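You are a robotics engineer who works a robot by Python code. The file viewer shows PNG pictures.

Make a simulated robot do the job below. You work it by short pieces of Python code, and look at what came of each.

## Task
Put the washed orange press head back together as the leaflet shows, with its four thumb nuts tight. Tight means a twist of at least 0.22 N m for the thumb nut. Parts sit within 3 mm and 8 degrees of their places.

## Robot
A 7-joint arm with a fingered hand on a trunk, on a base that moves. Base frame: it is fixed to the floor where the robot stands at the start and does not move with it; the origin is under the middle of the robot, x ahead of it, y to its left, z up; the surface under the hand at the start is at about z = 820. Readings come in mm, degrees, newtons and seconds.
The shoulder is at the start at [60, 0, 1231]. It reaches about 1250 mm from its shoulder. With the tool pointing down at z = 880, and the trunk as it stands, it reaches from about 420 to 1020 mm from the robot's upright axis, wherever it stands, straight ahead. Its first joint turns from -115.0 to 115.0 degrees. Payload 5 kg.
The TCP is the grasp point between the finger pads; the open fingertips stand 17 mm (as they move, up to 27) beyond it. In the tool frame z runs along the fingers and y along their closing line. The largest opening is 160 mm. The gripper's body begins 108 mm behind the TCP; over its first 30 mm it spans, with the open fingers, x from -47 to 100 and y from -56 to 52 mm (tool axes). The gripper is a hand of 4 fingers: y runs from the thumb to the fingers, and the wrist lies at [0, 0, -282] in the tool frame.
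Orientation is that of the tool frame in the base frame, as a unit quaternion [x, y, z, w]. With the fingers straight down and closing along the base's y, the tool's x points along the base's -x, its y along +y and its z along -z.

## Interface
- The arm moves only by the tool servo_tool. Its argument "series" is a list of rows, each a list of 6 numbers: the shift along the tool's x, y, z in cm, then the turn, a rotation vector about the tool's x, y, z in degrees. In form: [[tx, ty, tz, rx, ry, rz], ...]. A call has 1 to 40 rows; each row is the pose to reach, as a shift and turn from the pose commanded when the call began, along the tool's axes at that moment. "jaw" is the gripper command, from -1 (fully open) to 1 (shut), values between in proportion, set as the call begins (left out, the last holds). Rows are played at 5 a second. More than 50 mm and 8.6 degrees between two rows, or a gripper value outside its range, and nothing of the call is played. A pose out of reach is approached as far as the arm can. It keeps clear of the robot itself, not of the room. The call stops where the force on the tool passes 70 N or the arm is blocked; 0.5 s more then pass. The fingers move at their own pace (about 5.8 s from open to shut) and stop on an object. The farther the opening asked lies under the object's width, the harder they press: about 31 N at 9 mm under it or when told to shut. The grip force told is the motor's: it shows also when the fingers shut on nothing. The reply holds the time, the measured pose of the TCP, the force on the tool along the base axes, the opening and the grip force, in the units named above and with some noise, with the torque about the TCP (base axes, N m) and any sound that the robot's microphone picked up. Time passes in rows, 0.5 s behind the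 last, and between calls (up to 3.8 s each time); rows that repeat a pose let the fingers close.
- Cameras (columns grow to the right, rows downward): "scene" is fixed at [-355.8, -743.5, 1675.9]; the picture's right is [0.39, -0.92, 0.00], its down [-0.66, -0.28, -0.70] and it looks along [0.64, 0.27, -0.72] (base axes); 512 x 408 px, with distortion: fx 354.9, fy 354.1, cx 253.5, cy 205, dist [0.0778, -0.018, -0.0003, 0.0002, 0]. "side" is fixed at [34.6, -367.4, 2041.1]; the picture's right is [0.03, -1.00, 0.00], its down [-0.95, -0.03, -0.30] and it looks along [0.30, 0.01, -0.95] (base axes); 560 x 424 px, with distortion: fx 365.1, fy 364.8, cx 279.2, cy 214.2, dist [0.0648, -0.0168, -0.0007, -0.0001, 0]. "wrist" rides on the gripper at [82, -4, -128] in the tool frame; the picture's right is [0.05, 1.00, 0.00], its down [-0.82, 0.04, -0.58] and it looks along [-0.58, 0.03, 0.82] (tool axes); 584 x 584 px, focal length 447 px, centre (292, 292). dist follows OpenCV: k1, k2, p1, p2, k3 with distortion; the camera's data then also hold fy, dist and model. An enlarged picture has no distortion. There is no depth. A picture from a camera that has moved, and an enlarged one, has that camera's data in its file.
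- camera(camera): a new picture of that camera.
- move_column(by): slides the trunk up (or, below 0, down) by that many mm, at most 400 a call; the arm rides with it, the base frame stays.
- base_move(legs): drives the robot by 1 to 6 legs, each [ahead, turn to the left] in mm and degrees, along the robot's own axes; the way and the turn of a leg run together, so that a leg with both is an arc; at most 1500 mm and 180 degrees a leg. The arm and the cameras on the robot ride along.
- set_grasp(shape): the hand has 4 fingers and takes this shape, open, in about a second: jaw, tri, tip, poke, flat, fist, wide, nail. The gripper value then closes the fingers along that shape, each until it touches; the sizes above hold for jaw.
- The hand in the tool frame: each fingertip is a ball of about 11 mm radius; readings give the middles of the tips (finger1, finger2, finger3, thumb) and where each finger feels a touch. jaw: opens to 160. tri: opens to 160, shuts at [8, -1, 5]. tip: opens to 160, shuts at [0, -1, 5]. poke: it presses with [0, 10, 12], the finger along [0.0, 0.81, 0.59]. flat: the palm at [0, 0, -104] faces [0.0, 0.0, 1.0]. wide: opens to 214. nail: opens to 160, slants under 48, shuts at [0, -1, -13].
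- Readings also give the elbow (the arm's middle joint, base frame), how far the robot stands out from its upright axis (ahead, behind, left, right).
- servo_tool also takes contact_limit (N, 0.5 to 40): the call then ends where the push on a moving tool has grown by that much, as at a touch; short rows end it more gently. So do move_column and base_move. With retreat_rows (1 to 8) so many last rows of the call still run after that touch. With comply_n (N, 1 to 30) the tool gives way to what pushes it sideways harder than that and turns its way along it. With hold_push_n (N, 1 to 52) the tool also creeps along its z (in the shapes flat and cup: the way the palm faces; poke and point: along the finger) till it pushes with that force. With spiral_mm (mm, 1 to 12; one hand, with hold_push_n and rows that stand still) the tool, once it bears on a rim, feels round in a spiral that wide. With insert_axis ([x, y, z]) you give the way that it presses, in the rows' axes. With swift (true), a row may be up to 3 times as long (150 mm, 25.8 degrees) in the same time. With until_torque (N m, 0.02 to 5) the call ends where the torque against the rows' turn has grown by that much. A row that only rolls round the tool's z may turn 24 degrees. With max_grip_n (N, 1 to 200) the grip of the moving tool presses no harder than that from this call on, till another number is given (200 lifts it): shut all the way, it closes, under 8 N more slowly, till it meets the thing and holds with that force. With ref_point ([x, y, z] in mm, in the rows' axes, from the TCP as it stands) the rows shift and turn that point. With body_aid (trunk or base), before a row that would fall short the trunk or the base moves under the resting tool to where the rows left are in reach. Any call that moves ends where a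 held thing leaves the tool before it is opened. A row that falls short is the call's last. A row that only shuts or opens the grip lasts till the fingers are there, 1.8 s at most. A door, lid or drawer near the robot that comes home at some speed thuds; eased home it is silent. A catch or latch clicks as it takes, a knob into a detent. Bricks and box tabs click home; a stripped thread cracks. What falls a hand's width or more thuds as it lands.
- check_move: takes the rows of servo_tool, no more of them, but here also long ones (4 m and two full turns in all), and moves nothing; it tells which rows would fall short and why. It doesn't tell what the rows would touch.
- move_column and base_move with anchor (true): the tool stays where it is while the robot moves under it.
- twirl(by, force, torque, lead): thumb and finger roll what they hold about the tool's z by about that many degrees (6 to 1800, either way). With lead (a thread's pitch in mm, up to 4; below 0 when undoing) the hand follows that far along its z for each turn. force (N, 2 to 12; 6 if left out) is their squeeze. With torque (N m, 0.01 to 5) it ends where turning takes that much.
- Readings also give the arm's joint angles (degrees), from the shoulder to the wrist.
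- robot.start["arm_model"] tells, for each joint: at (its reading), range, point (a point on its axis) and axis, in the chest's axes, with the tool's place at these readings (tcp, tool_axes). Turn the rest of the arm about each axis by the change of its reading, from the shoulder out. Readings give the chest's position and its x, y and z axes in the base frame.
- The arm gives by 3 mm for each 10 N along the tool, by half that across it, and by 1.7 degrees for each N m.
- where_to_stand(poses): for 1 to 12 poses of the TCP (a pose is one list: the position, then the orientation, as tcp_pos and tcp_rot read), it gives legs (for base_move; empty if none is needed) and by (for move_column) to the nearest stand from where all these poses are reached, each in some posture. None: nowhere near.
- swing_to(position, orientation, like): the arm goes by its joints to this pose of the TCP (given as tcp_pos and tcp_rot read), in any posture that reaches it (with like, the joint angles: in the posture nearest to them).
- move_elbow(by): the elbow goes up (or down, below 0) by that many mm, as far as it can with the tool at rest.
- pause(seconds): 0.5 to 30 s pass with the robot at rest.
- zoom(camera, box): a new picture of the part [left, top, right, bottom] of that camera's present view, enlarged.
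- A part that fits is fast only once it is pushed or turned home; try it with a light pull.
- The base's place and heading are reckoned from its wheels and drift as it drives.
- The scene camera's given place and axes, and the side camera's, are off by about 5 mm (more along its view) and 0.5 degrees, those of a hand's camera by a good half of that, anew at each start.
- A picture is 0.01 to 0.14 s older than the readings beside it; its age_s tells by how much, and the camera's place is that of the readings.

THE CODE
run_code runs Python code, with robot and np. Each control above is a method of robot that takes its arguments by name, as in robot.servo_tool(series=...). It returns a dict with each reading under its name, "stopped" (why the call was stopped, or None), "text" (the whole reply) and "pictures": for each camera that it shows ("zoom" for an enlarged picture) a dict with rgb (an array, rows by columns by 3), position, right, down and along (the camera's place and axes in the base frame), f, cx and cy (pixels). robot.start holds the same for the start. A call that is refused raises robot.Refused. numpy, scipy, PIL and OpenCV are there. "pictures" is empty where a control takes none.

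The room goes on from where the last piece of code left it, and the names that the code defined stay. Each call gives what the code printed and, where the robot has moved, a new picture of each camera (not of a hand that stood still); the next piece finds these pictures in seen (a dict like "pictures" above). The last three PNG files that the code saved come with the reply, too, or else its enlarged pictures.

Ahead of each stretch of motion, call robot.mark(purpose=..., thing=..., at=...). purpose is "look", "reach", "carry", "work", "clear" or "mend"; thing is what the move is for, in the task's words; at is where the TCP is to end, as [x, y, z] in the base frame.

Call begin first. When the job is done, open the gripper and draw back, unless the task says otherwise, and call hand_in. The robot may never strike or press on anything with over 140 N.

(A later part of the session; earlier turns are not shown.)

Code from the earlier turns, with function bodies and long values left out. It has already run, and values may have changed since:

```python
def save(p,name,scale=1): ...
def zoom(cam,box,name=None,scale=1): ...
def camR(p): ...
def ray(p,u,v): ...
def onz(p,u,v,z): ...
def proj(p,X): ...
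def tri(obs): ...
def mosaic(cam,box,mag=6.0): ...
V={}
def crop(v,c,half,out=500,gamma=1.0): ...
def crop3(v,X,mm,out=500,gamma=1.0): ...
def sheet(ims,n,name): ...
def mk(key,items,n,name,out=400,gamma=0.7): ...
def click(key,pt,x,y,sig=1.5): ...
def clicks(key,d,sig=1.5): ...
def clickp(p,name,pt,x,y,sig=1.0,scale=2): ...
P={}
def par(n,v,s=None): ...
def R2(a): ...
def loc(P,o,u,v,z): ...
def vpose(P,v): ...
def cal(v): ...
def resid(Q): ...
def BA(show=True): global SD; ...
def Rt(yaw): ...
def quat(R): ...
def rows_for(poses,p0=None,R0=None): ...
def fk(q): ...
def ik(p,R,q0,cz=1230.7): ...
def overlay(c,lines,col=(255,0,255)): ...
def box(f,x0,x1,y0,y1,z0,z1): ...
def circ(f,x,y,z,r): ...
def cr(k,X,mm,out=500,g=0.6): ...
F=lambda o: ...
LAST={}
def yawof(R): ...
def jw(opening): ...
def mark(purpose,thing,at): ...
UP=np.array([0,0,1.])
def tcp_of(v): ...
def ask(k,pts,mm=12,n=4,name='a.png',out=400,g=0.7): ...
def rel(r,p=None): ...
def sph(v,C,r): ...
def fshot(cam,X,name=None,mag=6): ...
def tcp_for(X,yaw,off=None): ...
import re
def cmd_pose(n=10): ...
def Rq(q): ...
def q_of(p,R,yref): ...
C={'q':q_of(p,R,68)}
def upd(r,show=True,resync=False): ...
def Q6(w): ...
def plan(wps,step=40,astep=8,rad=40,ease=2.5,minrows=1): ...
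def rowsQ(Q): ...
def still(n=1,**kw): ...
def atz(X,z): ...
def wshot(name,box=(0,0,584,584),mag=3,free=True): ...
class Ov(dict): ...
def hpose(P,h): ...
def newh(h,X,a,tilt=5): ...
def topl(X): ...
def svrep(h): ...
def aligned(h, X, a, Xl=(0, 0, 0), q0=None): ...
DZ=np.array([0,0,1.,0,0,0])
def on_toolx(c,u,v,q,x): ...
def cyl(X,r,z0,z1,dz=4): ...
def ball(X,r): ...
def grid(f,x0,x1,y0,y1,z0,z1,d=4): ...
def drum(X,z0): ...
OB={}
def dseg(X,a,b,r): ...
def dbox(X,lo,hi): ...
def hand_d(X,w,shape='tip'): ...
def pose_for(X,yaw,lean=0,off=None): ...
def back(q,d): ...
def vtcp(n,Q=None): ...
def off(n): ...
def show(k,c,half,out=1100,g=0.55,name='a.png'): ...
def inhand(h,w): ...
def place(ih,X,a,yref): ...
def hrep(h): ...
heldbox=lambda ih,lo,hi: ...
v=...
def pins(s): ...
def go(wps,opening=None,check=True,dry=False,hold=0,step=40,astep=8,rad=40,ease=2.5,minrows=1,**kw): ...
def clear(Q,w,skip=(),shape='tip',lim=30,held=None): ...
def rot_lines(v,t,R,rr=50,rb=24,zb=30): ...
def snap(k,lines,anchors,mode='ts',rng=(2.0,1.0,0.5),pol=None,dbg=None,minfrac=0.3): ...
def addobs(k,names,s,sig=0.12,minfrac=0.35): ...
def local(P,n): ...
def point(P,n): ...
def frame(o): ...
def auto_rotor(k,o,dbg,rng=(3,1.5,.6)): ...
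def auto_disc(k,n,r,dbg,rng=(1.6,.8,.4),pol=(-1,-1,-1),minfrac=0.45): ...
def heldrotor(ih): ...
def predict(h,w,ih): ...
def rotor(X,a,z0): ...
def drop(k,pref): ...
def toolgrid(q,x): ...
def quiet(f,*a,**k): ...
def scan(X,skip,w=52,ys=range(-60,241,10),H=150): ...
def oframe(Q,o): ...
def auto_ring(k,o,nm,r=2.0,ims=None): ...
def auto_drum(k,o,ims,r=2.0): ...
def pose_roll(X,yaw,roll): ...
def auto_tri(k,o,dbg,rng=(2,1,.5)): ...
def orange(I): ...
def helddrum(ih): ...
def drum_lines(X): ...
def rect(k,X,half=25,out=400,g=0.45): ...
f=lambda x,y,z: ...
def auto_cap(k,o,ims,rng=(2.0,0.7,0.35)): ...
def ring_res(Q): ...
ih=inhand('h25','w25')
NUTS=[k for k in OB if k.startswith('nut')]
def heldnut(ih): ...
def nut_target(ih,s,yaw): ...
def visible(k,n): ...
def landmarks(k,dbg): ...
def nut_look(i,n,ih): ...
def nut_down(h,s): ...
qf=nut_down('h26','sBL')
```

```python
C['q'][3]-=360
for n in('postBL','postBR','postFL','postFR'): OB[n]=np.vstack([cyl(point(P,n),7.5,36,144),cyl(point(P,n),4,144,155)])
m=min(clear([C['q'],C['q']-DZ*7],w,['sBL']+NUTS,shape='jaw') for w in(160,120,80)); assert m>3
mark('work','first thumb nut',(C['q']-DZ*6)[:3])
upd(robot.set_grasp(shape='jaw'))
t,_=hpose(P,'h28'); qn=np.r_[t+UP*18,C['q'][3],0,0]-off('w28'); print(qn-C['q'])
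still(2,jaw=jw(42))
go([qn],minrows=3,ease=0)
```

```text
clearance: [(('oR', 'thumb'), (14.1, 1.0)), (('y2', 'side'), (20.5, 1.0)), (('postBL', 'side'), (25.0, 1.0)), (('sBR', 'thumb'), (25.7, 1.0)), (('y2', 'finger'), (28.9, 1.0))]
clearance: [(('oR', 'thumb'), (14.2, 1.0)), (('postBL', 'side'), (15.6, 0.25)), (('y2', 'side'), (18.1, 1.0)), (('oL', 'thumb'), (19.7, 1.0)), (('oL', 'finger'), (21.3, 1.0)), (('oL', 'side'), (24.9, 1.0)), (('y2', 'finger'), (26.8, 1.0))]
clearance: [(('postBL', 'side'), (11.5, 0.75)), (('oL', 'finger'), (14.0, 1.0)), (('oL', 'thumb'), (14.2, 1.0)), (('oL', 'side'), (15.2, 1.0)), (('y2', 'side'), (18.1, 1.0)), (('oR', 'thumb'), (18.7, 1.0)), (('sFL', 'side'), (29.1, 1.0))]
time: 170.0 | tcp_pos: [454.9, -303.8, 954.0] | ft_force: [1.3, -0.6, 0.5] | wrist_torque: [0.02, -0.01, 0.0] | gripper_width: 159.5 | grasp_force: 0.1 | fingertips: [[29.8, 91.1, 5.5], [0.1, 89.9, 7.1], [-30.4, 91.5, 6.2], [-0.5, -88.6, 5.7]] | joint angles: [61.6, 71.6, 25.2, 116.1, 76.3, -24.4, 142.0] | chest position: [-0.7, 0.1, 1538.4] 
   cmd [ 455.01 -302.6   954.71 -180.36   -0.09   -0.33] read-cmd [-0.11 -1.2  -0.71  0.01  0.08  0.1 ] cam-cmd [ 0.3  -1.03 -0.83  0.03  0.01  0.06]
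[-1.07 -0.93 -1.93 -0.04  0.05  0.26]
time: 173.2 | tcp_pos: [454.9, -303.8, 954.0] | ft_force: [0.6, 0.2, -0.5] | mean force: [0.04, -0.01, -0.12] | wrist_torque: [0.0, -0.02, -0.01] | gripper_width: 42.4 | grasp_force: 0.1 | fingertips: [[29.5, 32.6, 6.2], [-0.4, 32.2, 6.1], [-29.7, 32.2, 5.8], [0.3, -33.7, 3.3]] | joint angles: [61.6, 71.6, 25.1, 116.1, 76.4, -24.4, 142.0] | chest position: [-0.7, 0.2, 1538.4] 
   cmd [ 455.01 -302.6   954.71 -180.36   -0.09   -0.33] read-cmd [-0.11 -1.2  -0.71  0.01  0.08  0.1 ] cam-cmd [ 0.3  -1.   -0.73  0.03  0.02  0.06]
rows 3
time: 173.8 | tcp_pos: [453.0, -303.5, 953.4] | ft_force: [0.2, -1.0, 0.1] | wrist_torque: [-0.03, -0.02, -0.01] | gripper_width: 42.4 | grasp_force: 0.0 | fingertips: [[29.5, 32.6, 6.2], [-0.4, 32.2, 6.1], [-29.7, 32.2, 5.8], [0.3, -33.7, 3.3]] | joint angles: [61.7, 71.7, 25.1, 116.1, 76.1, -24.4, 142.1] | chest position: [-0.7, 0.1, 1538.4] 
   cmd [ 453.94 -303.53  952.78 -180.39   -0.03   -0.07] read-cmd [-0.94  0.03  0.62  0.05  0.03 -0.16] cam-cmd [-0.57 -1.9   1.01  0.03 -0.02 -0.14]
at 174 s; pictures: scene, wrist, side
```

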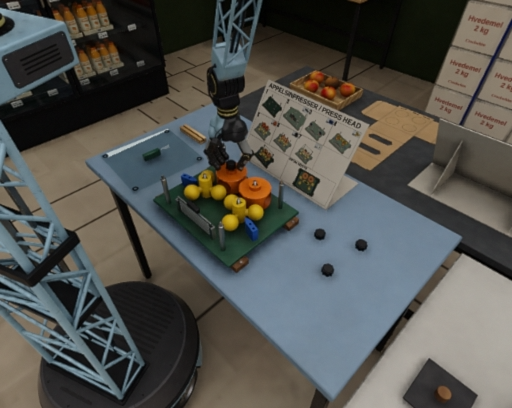

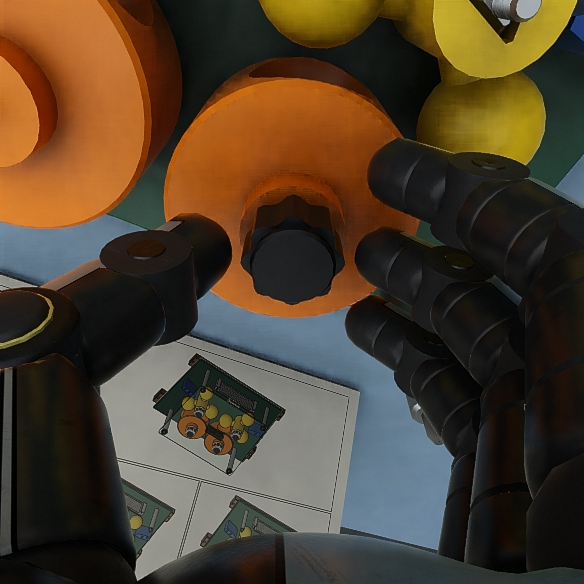

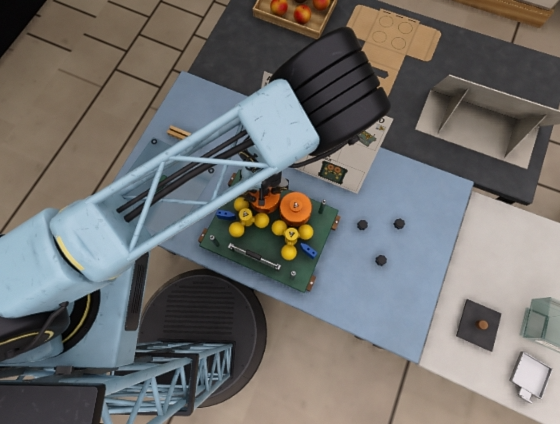

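```python
def spin(ang,dz=0,rate=20,ease=2,**kw):
    n=int(np.ceil(abs(ang)/rate))
    while True:
        k=np.arange(n); w=np.minimum(1,np.minimum(k+1,n-k)/ease) if ease else np.ones(n)
        if w.sum()*rate>=abs(ang)-1e-6: break
        n+=1
    s=np.cumsum(w)/w.sum(); rows=[[0,0,float(dz*x/10),0,0,float(ang*x)] for x in s]; assert n<=40
    c=robot.check_move(series=rows)
    if 'every row is in reach' not in c['text']: raise RuntimeError(c['text'])
    q0=C['q'].copy(); ja=np.array(LAST['joint angles']); r=robot.servo_tool(series=rows,**kw)
    C['q']=q0+np.r_[Rq(q0)[:,2]*dz,-ang,0,0]
    if r.get('stopped'):
        jb=np.array(r['joint angles']); C['q'][3]=q0[3]-((jb-ja)[4]+(jb-ja)[6]); upd(r)
        C['q']=np.r_[q0[:2],C['q'][2:4],q0[4:]]
    else: upd(r)
    print('   turned %.1f'%(q0[3]-C['q'][3]),r.get("joints allow a turn about the tool's z of")); return r
mark('work','first thumb nut',(C['q']-DZ*4)[:3])
r=spin(-360,dz=1.0,until_torque=0.3)
if not r['stopped']:
    still(1,jaw=1,max_grip_n=10)
    nut_look(29,'n1',(np.array([0,0,18.]),ih[1]))
```

```text
time: 178.4 | tcp_pos: [452.2, -303.8, 950.5] | ft_force: [0.2, -0.2, -0.3] | wrist_torque: [0.0, 0.0, 0.0] | gripper_width: 42.3 | grasp_force: 0.1 | fingertips: [[29.5, 32.6, 6.2], [-0.4, 32.2, 6.1], [-29.7, 32.2, 5.8], [0.3, -33.7, 3.3]] | joint angles: [29.1, 67.5, -9.0, 115.8, -71.1, -8.8, -51.3] | chest position: [-0.6, 0.4, 1537.9] 
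   cmd [ 453.95 -303.53  951.78  179.61   -0.03   -0.07] read-cmd [-1.75 -0.27 -1.28 -0.18  0.27  0.3 ] cam-cmd [ 0.26 -0.84 -1.03 -0.18  0.01  0.17]
   turned -360.0 [360.0, -160.0]
time: 180.4 | tcp_pos: [452.4, -304.8, 951.2] | ft_force: [-0.4, -1.8, -0.1] | mean force: [0.11, -0.57, 0.41] | wrist_torque: [0.02, 0.02, -0.05] | gripper_width: 20.7 | grasp_force: 4.4 | fingertips: [[30.2, 7.9, 6.3], [-0.2, 26.5, 6.7], [-29.7, 9.2, 5.3], [0.5, -27.9, 4.0]] | touch: [-, [0.9, 16.6, 5.6], -, [-1.5, -17.2, 3.4]] | joint angles: [29.0, 67.5, -9.2, 115.8, -71.5, -8.9, -50.7] | chest position: [0.4, -0.1, 1537.9] 
   cmd [ 453.95 -303.53  951.78  179.61   -0.03   -0.07] read-cmd [-1.55 -1.27 -0.58 -0.18  0.27  0.3 ] cam-cmd [ 0.24 -1.37 -1.24 -0.26  0.    0.18]
w29 cam-cmd [ 0.24 -1.37 -1.24 -0.26  0.    0.18]
  w29 h29:n1 cap inliers 52 shift [0.08 1.24]
rms 0.5227134730283385
h29 at [ 454.52 -304.83  934.22] plate [-55.81  85.51 116.1 ] a 156.62±1.00 tilt [-0.02  0.02] ± [0.3 0.3]
off [ 0.24 -1.37 -1.24 -0.26  0.    0.18] in hand [-0.37  0.08 16.31]
at 180 s; pictures: scene, wrist, side, a.png
```

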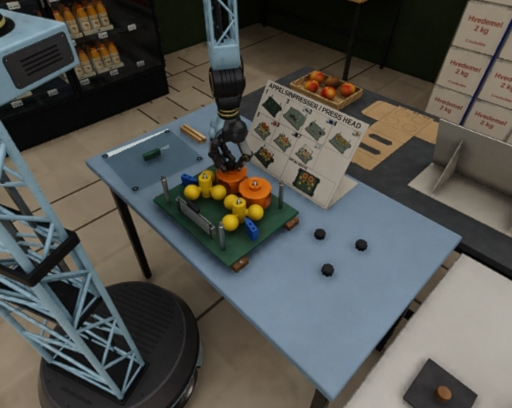

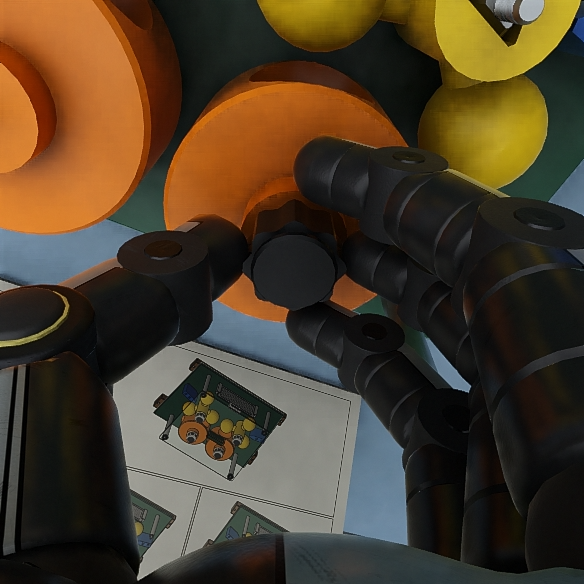

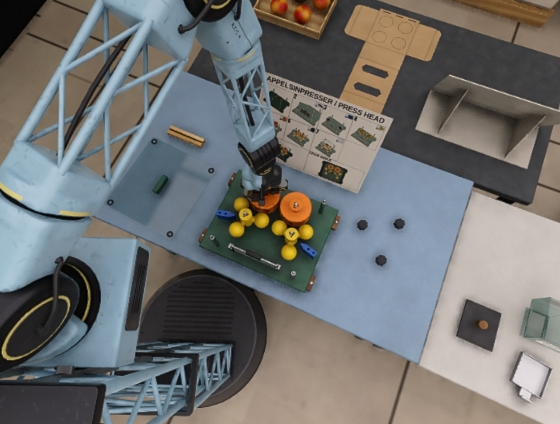

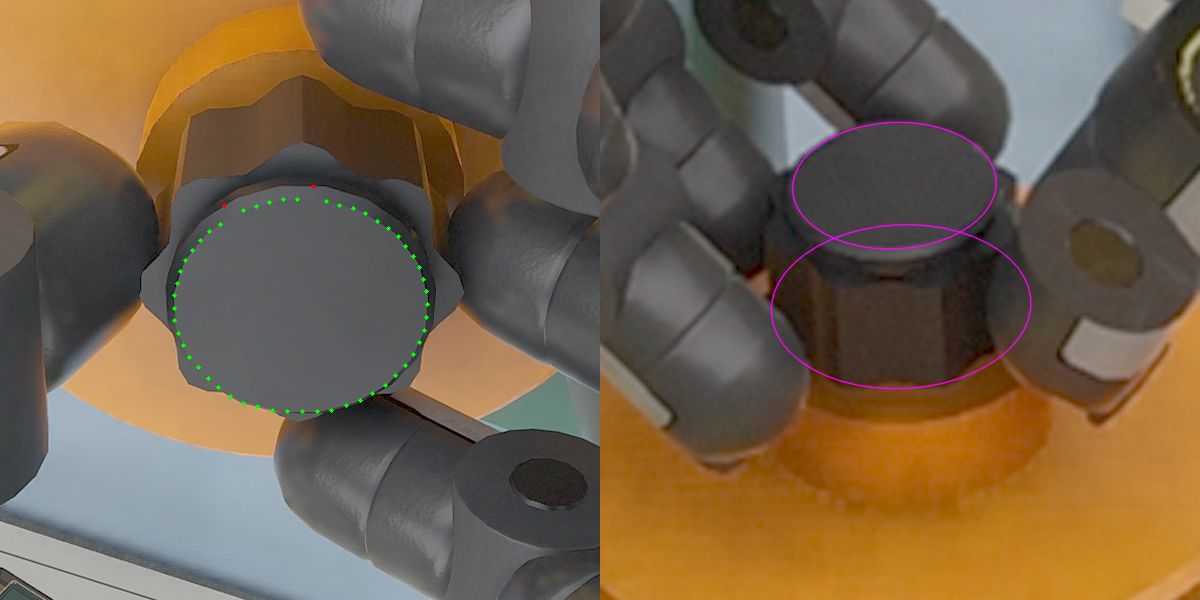

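```python
def nutpic(s,name=None):
    X=atz(point(P,s+'.top'),P['zt']+111.6); a=fshot('scene',X); f=lambda x,y,z:X+[x,y,z]
    w=mosaic('wrist',[200,150,395,345],3)
    ims=[overlay(cr(a,X+UP*8,35,600,0.5),circ(f,0,0,0,20)+circ(f,0,0,P['hn'],13.4)),crop(w,(285,315),200,600,0.45)['rgb']]
    if name: sheet(ims,2,name)
    return ims
r=spin(360,dz=1.0,until_torque=0.12,max_grip_n=16)
nutpic('sBL','a.png');
```

```text
time: 184.6 | tcp_pos: [454.0, -305.8, 950.0] | ft_force: [-0.5, -5.9, -0.9] | wrist_torque: [0.0, -0.01, 0.03] | gripper_width: 14.9 | grasp_force: 15.9 | fingertips: [[30.0, 0.3, 3.3], [0.3, 25.6, 6.5], [-30.0, 1.1, 2.6], [0.0, -25.0, 4.4]] | touch: [-, [0.3, 17.9, 7.7], -, [-2.4, -14.5, 3.9]] | joint angles: [61.6, 71.9, 25.1, 115.8, 76.5, -24.7, 142.2] | chest position: [0.6, -0.4, 1538.0] 
   cmd [ 453.95 -303.53  950.78 -180.39   -0.03   -0.07] read-cmd [ 0.05 -2.27 -0.78 -0.41 -0.31  0.18] cam-cmd [ 1.31 -3.67 -0.82 -0.41 -0.26  0.02]
   turned 360.0 [50.0, -360.0]
at 185 s; pictures: scene, wrist, side, a.png
```

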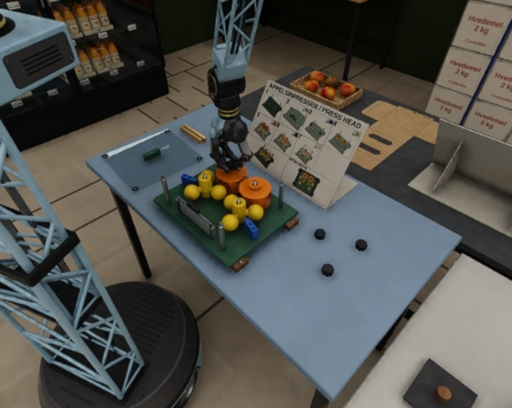

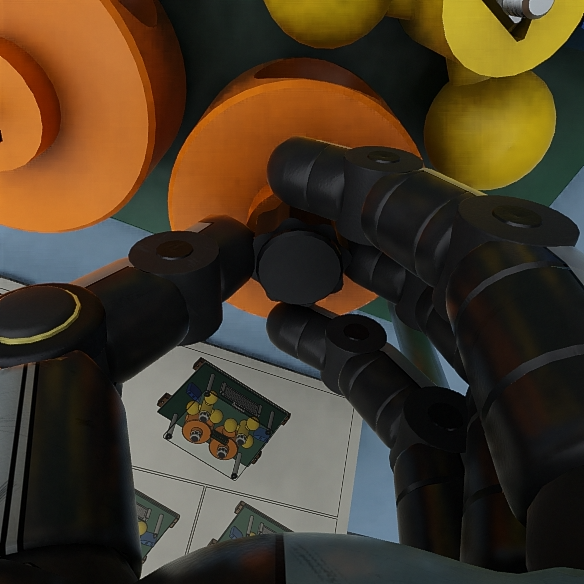

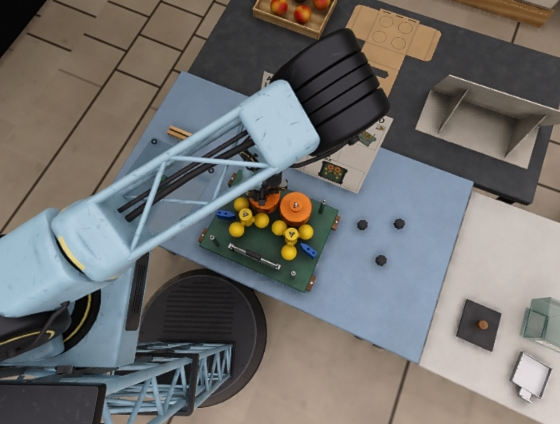

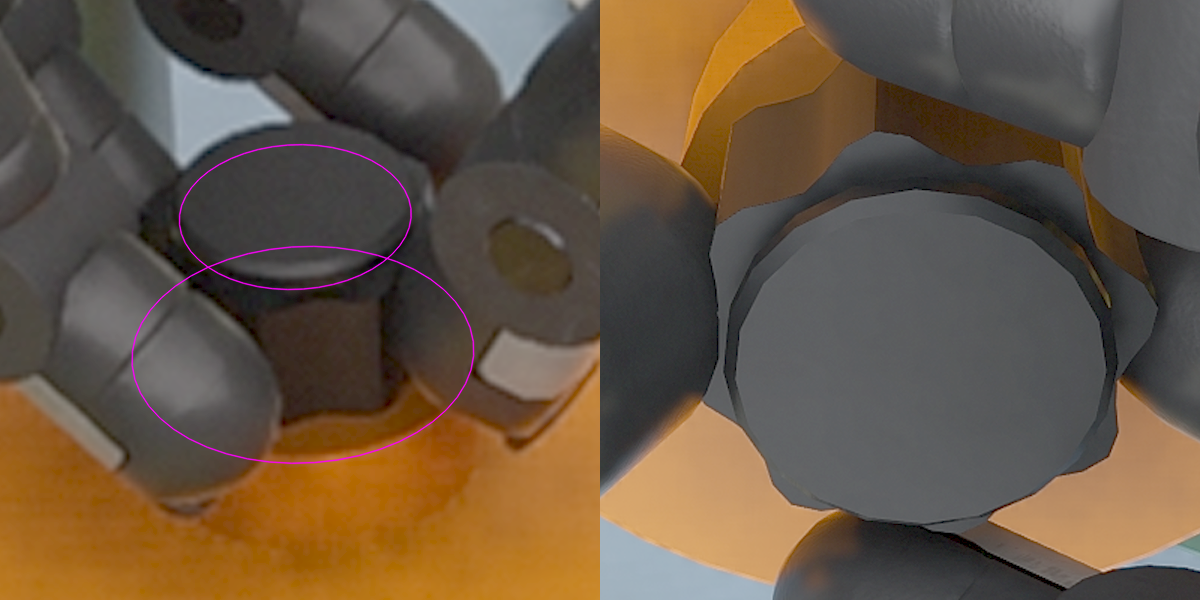

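```python
def brief(r): return ' | '.join(f'{k}: {r.get(k)}' for k in('time','ft_force','wrist_torque','grasp_force','touch','stopped'))+' '+' '.join(l for l in r['text'].split('\n') if 'sound' in l.lower() or 'heard' in l.lower())
def q_(f,*a,**k):
    y0=C['q'][3]; r=quiet(f,*a,**k); print(f.__name__,a,'turned %.0f'%(y0-C['q'][3]),'z %.1f'%C['q'][2],brief(r)); return r
q_(still,1,jaw=jw(42))
r=q_(spin,-360,dz=0,rate=23,until_torque=0.3); assert not r['stopped']
still(1,jaw=jw(25),max_grip_n=200)
r=spin(360,dz=0.8,until_torque=0.12)
nutpic('sBL','a.png');
```

```text
still (1,) turned 0 z 950.8 time: 187.1 | ft_force: [0.2, 0.2, 0.5] | wrist_torque: [-0.03, 0.0, -0.01] | grasp_force: 0.0 | touch: None | stopped: None 
spin (-360,) turned -360 z 950.8 time: 191.0 | ft_force: [-0.9, -0.4, 0.0] | wrist_torque: [0.04, -0.03, -0.01] | grasp_force: 0.1 | touch: None | stopped: None 
time: 192.3 | tcp_pos: [453.9, -306.5, 949.3] | ft_force: [0.3, -6.7, 0.5] | mean force: [0.23, -1.54, -0.06] | wrist_torque: [0.06, 0.0, -0.04] | gripper_width: 28.1 | grasp_force: 15.1 | fingertips: [[30.9, 18.0, 3.4], [0.6, 28.0, 6.4], [-29.8, 18.4, 4.0], [0.0, -23.8, 2.7]] | touch: [-, [1.2, 19.6, 5.7], -, [-1.5, -14.7, 2.2]] | joint angles: [29.9, 67.4, -8.4, 115.7, -70.8, -8.4, -52.0] | chest position: [1.2, -0.8, 1537.3] 
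   cmd [ 453.95 -303.53  950.78  179.61   -0.03   -0.07] read-cmd [-0.05 -2.97 -1.48 -0.06  0.26  0.07] cam-cmd [ 0.75 -3.89 -0.16 -0.18  0.21 -0.  ]
time: 196.6 | tcp_pos: [453.3, -305.0, 950.4] | ft_force: [0.5, -2.0, 0.5] | wrist_torque: [0.0, -0.03, 0.02] | gripper_width: 26.1 | grasp_force: 6.1 | fingertips: [[30.2, 20.4, 5.2], [-0.1, 26.2, 6.8], [-30.4, 21.0, 5.3], [0.4, -26.4, 4.3]] | touch: [-, [0.7, 16.3, 7.5], -, [-1.9, -16.2, 4.3]] | joint angles: [62.1, 72.2, 25.6, 115.7, 76.9, -25.2, 141.5] | chest position: [1.0, -0.8, 1537.7] 
   cmd [ 453.95 -303.53  949.98 -180.39   -0.03   -0.07] read-cmd [-0.65 -1.47  0.42 -0.41 -0.08  0.18] cam-cmd [-0.54 -1.82 -0.17 -0.3  -0.13  0.13]
   turned 360.0 [50.0, -360.0]
at 197 s; pictures: scene, wrist, side, a.png
```

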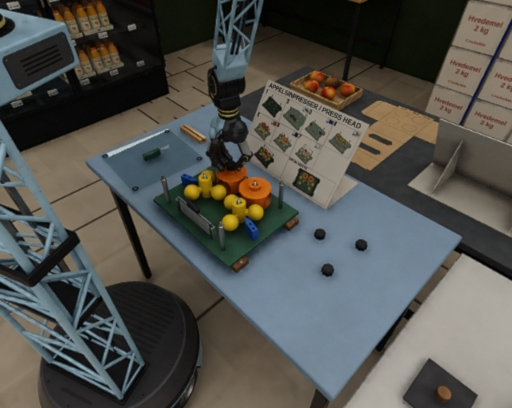

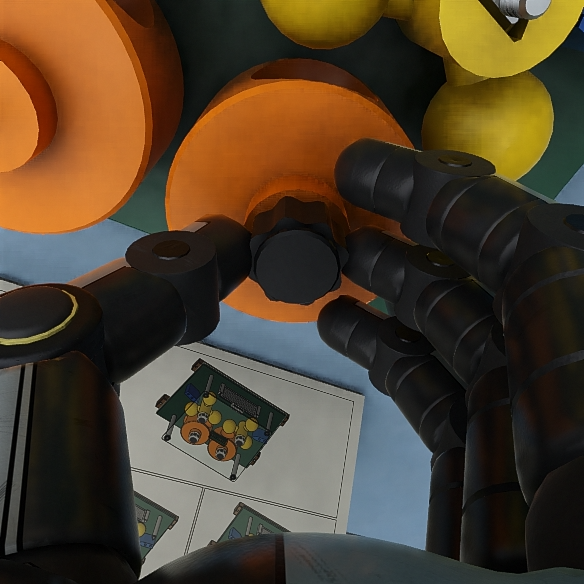

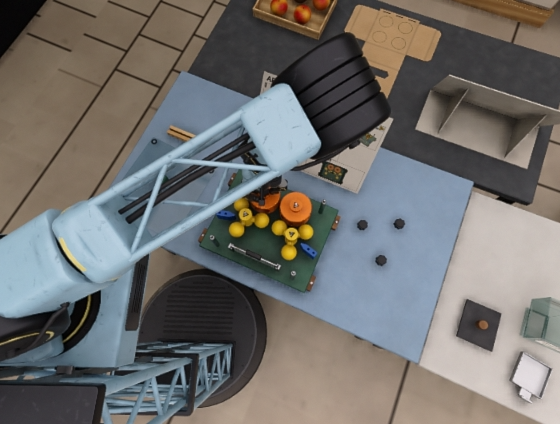

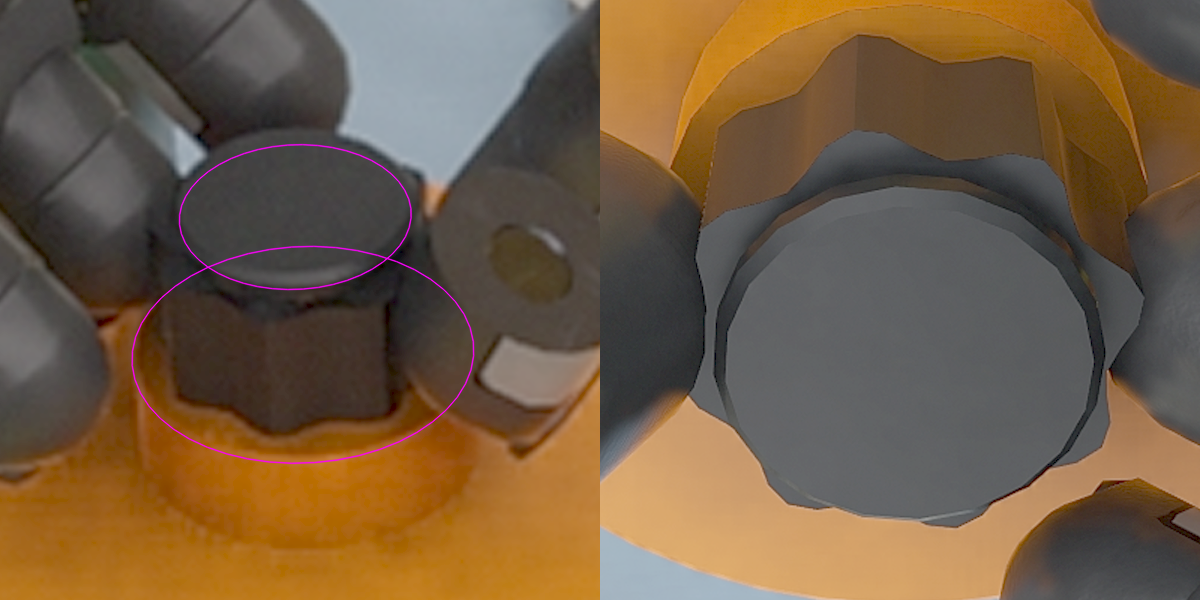

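```python
q_(still,1,jaw=jw(42))
r=q_(spin,-360,dz=0,rate=23,until_torque=0.3); assert not r['stopped']
q_(still,1,jaw=jw(18),max_grip_n=16)
r=spin(360,dz=0.8,until_torque=0.12)
nutpic('sBL','a.png');
```

```text
still (1,) turned 0 z 950.0 time: 198.1 | ft_force: [0.1, 0.7, 0.5] | wrist_torque: [-0.03, -0.01, 0.04] | grasp_force: 0.0 | touch: None | stopped: None 
spin (-360,) turned -360 z 950.0 time: 202.0 | ft_force: [-0.2, -0.2, 0.2] | wrist_torque: [0.03, -0.01, -0.01] | grasp_force: 0.1 | touch: None | stopped: None 
still (1,) turned 0 z 950.0 time: 203.3 | ft_force: [0.8, -4.2, 0.2] | wrist_torque: [0.05, -0.01, -0.06] | grasp_force: 15.4 | touch: [None, [1.1, 16.9, 7.0], None, [-0.8, -15.9, 2.9]] | stopped: None 
time: 207.5 | tcp_pos: [454.6, -304.9, 948.9] | ft_force: [0.9, -4.3, 0.2] | wrist_torque: [0.06, 0.02, 0.01] | gripper_width: 24.9 | grasp_force: 15.8 | fingertips: [[30.1, 13.6, 4.6], [0.2, 25.0, 6.2], [-30.0, 13.9, 4.5], [-0.5, -24.8, 3.6]] | touch: [-, [0.7, 16.5, 8.2], -, [-0.5, -15.5, 3.6]] | joint angles: [62.9, 72.7, 26.5, 115.5, 77.3, -26.1, 140.6] | chest position: [0.2, -2.2, 1537.3] 
   cmd [ 453.95 -303.54  949.18 -180.39   -0.03   -0.07] read-cmd [ 0.65 -1.36 -0.28 -0.52  0.27  0.41] cam-cmd [ 1.37 -2.55 -1.15 -0.41  0.07  0.26]
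   turned 360.0 [50.0, -360.0]
at 207 s; pictures: scene, wrist, side, a.png
```

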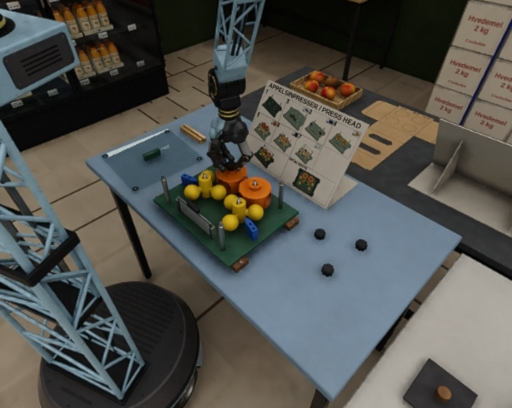

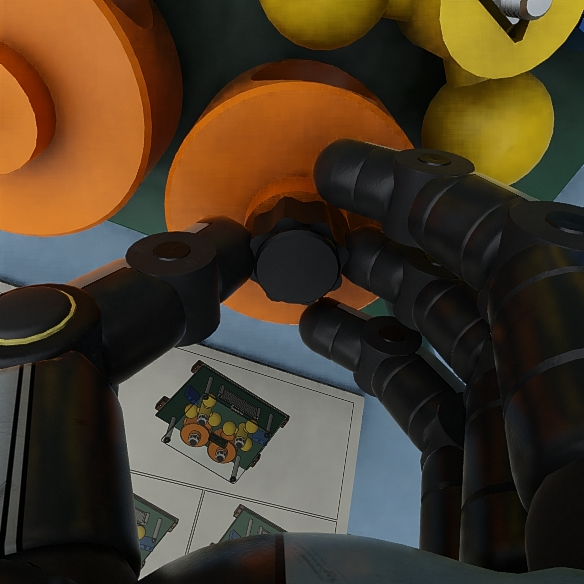

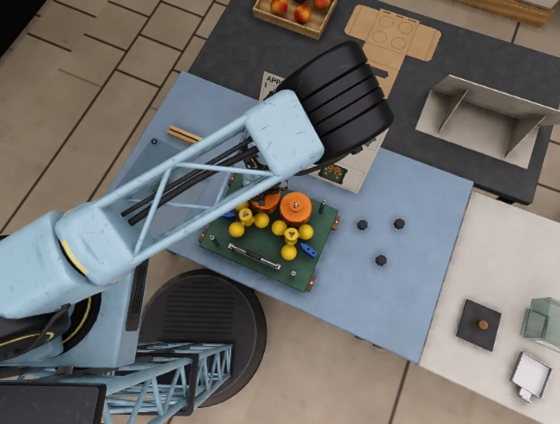

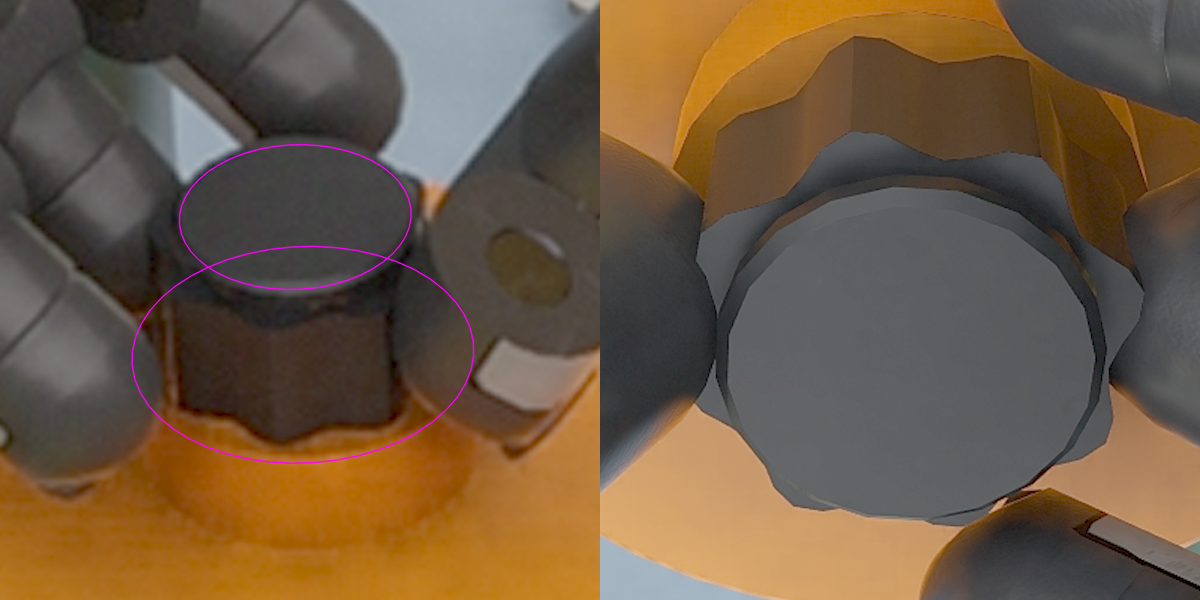

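```python
q_(still,1,jaw=jw(42))
r=q_(spin,-330,dz=0,rate=23,until_torque=0.3); assert not r['stopped']
q_(still,1,jaw=jw(16),max_grip_n=20)
r=spin(330,dz=0.5,rate=10,until_torque=0.12)
nutpic('sBL','a.png');
```

```text
still (1,) turned 0 z 949.2 time: 209.7 | ft_force: [0.3, 0.2, 0.4] | wrist_torque: [0.01, -0.01, 0.01] | grasp_force: 0.0 | touch: None | stopped: None 
spin (-330,) turned -330 z 949.2 time: 213.4 | ft_force: [-0.1, 0.1, -0.9] | wrist_torque: [0.01, -0.01, 0.0] | grasp_force: 0.1 | touch: None | stopped: None 
still (1,) turned 0 z 949.2 time: 214.9 | ft_force: [-2.8, -4.5, -0.2] | wrist_torque: [0.09, -0.05, -0.01] | grasp_force: 20.3 | touch: [None, [-1.7, 20.3, 7.0], None, [-1.5, -15.2, 4.0]] | stopped: None 
time: 217.3 | tcp_pos: [450.1, -304.6, 948.6] | ft_force: [-1.9, 0.8, -0.3] | wrist_torque: [-0.05, -0.16, -0.2] | gripper_width: 21.5 | grasp_force: 20.2 | fingertips: [[30.0, 12.2, 3.0], [0.3, 28.2, 7.7], [-29.6, 9.5, 2.4], [-0.3, -22.3, 2.8]] | touch: [-, [0.9, 21.0, 9.3], -, [-0.6, -13.8, 2.5]] | joint angles: [37.1, 67.0, -0.9, 116.2, -12.4, -3.5, -6.9] | chest position: [-0.2, 0.8, 1536.5] | stopped in row 10: the torque grew by the amount asked; the commanded pose is now the measured one 
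   cmd [ 450.9  -304.04  948.26   71.81   -0.15   -0.19] read-cmd [-0.8  -0.56  0.34  0.05 -0.13 -0.02] cam-cmd [-1.16 -2.64 -0.01  0.15 -0.11  0.17]
   turned 77.8 [300.0, -260.0]
at 217 s; pictures: scene, wrist, side, a.png
```

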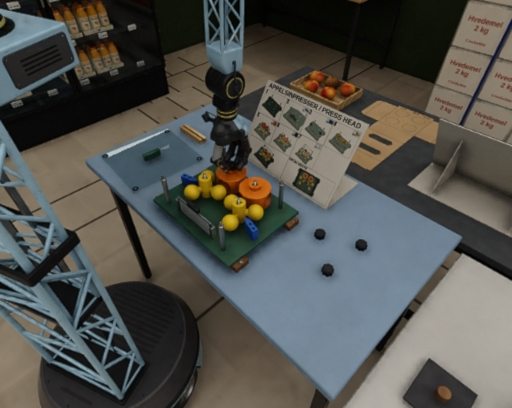

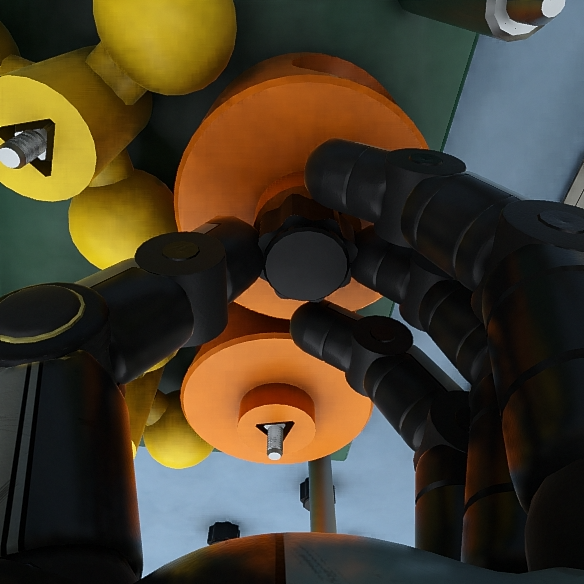

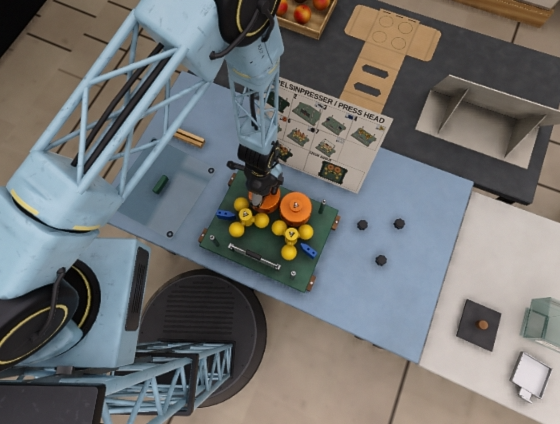

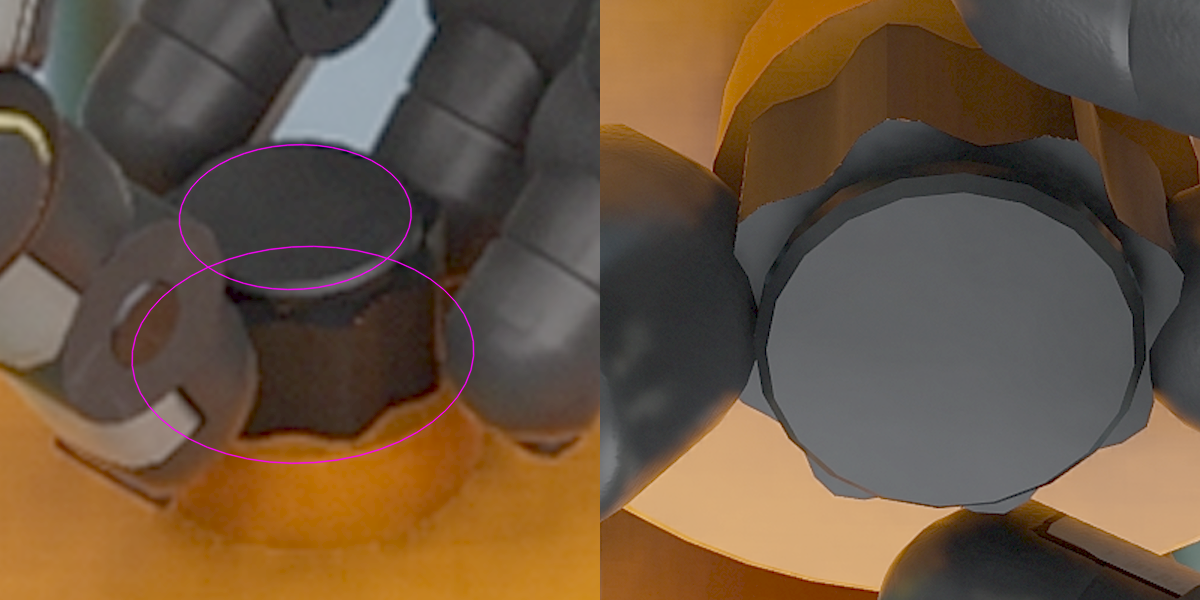

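```python
p,R,_,_=cmd_pose(); C['q']=q_of(p,R,C['q'][3])
def spin(ang,dz=0,rate=20,ease=2,hold=0,**kw):
    n=int(np.ceil(abs(ang)/rate))
    while True:
        k=np.arange(n); w=np.minimum(1,np.minimum(k+1,n-k)/ease) if ease else np.ones(n)
        if w.sum()*rate>=abs(ang)-1e-6: break
        n+=1
    s=np.r_[np.cumsum(w)/w.sum(),[1]*hold]; rows=[[0,0,float(dz*x/10),0,0,float(ang*x)] for x in s]; assert len(rows)<=40
    c=robot.check_move(series=rows)
    if 'every row is in reach' not in c['text']: raise RuntimeError(c['text'])
    q0=C['q'].copy(); r=robot.servo_tool(series=rows,**kw)
    C['q']=q0+np.r_[Rq(q0)[:,2]*dz,-ang,0,0]
    if r.get('stopped'):
        m=re.search(r'stopped in row (\d+)',r['text']); C['q'][3]=q0[3]-ang*s[int(m.group(1))-1] if m else q0[3]
    upd(r)
    print('   turned %.1f'%(q0[3]-C['q'][3]),r.get("joints allow a turn about the tool's z of")); return r
def lobes(s,name=None):
    # lobe phase of the nut (deg, mod 45, base frame) from the wrist camera
    v=mosaic('wrist',[200,150,395,345],3); v['name']='tmp'; v['R']=camR(v); V['tmp']=v
    X=atz(point(P,s+'.top'),P['zt']+112.3+16.5); return rect('tmp',X,25,500,0.45)
ims=[lobes('sBL')]
r=q_(spin,7,rate=2,ease=0); ims.append(lobes('sBL')); sheet(ims,2,'a.png'); print(r['fingertips'])
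```

```text
spin (7,) turned 7 z 948.3 time: 218.4 | ft_force: [-1.0, 0.9, -0.1] | wrist_torque: [-0.05, -0.09, 0.19] | grasp_force: 19.2 | touch: [None, [0.4, 20.9, 8.0], None, [-0.5, -11.8, 3.1]] | stopped: None 
[[30.0, 12.2, 3.0], [0.3, 28.2, 7.7], [-29.6, 9.5, 2.4], [-0.3, -22.3, 2.8]]
at 218 s; pictures: scene, wrist, side, a.png
```

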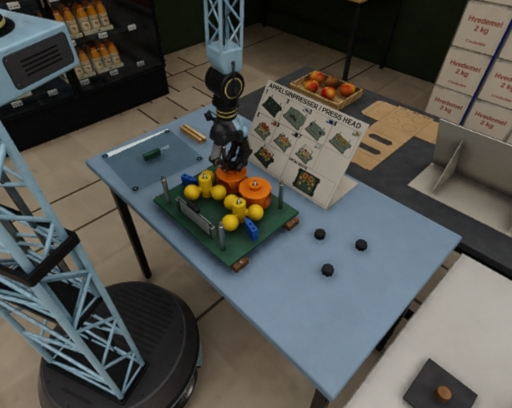

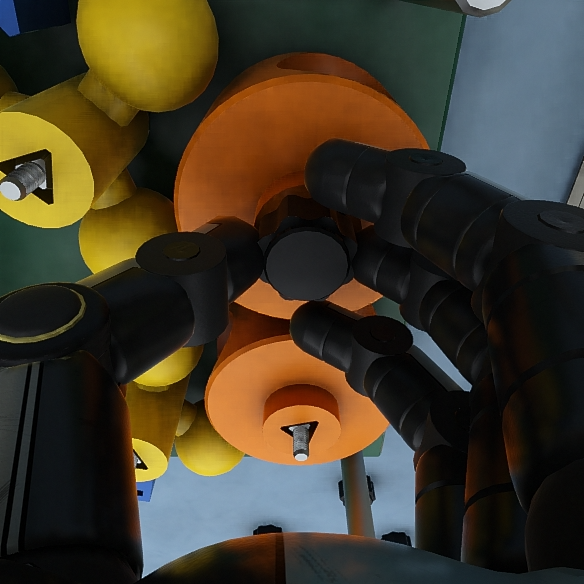

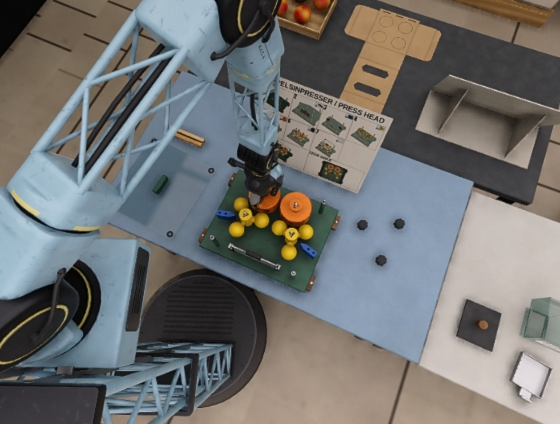

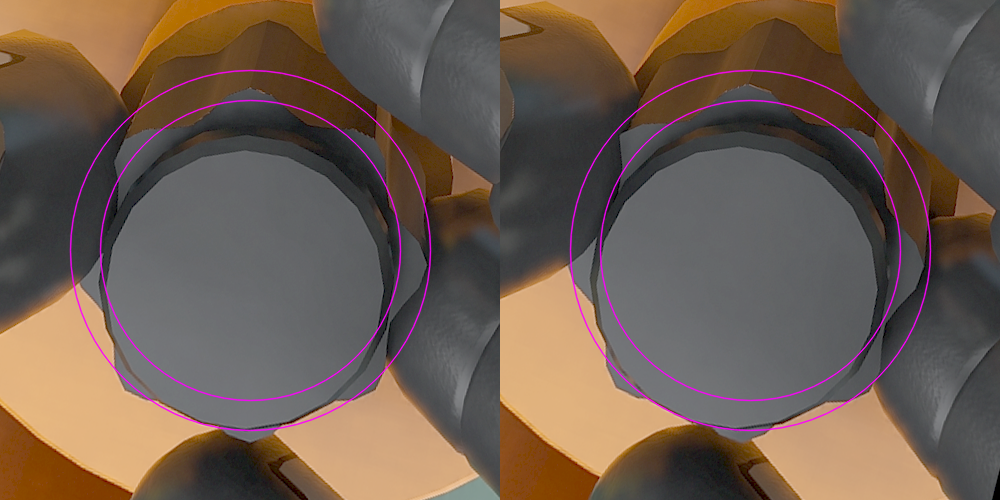

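```python
r=q_(spin,4,rate=1.5,ease=0); ims.append(lobes('sBL')); sheet(ims,3,'a.png'); print(r['text'])
```

```text
spin (4,) turned 4 z 948.3 time: 219.3 | ft_force: [-1.6, -0.5, 1.3] | wrist_torque: [-0.04, -0.09, 0.31] | grasp_force: 17.5 | touch: [None, [-0.8, 20.3, 6.0], None, [1.1, -12.4, 3.8]] | stopped: None 
time: 219.3
tcp_pos: [450.1, -304.1, 948.6]
tcp_rot: [0.861, 0.509, -0.002, 0.001]
ft_force: [-1.6, -0.5, 1.3]
wrist_torque: [-0.04, -0.09, 0.31]
gripper_width: 21.2
grasp_force: 17.5
shape: jaw
fingertips: [[30.0, 12.2, 3.0], [0.3, 28.2, 7.7], [-29.6, 9.5, 2.4], [-0.3, -22.3, 2.8]]
touch: [-, [-0.8, 20.3, 6.0], -, [1.1, -12.4, 3.8]]
joint angles: [37.4, 67.0, -0.5, 116.2, -7.1, -3.2, -1.8]
elbow: [437.1, -287.8, 1689.1]
joints allow a turn about the tool's z of: [290.0, -270.0]
trunk travel left (down, up): [-892.0, 98.0]
robot x, y, heading: [-0.4, 3.5, 0.1]
stands out: [540.0, 310.0, 350.0, 385.0]
chest position: [-0.1, 0.7, 1536.5]
chest axes: [[1.0, 0.0, 0.0], [0.0, 1.0, 0.0002], [0.0, -0.0002, 1.0]]
at 219 s; pictures: scene, wrist, side, a.png
```

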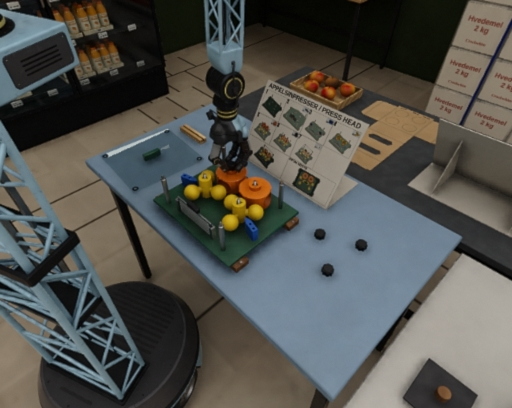

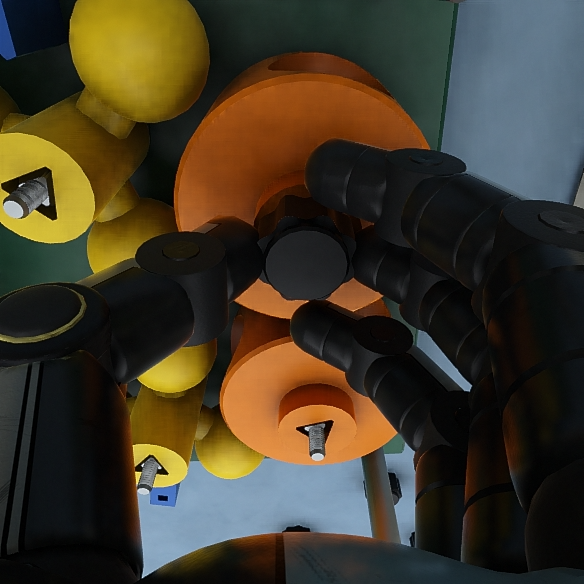

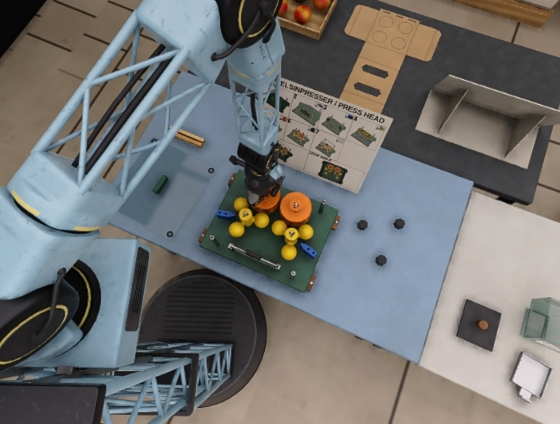

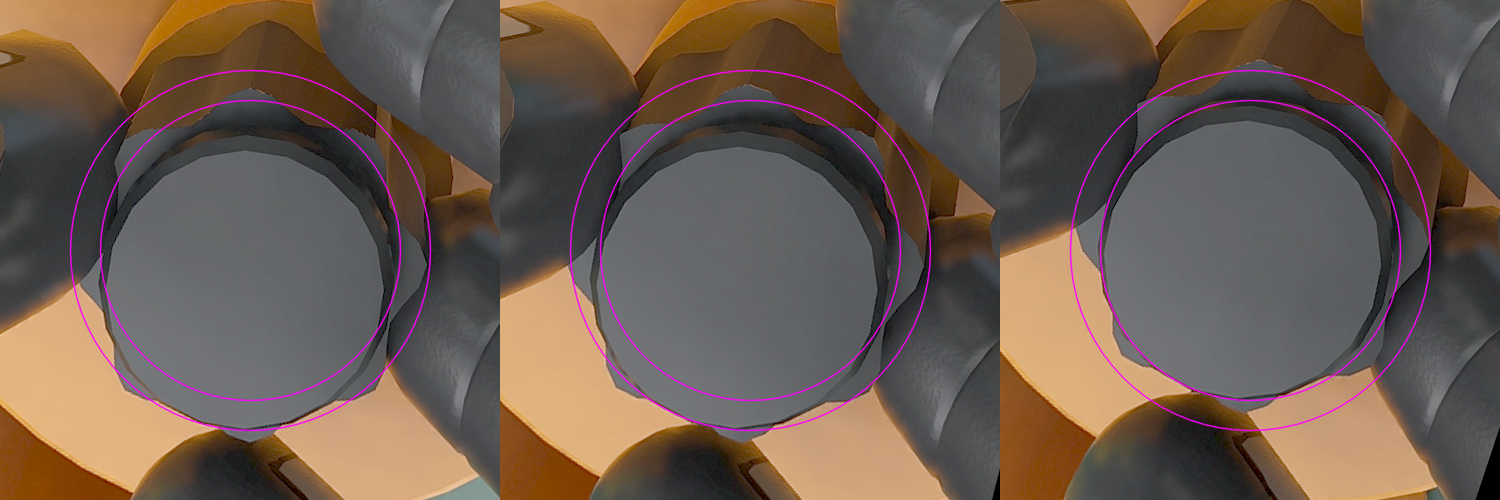

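```python
r=q_(spin,3,rate=1.5,ease=0); ims.append(lobes('sBL')); sheet(ims[1:],3,'a.png')
NUTS.remove('nutsBL')
qg=pose_for(loc(P,'n2',0,0,15.5),45)
for n in('n2','n3','n4'):
    print(n,' '.join(f"{y}:{quiet(clear,[pose_for(loc(P,n,0,0,15.5),y),pose_for(loc(P,n,0,0,115.5),y)],48,[n,'n1']+NUTS,shape='jaw',lim=40):.0f}" for y in range(0,241,30)))
```

```text
spin (3,) turned 3 z 948.3 time: 220.0 | ft_force: [-3.3, -0.4, 0.2] | wrist_torque: [0.02, -0.04, 0.34] | grasp_force: 18.6 | touch: [None, [-1.3, 19.9, 7.0], None, [1.2, -11.5, 3.3]] | stopped: None 
n2 0:40 30:38 60:40 90:40 120:40 150:40 180:40 210:40 240:40
n3 0:40 30:40 60:40 90:40 120:40 150:38 180:40 210:39 240:40
n4 0:40 30:40 60:40 90:40 120:40 150:40 180:40 210:40 240:40
at 220 s; pictures: scene, wrist, side, a.png
```

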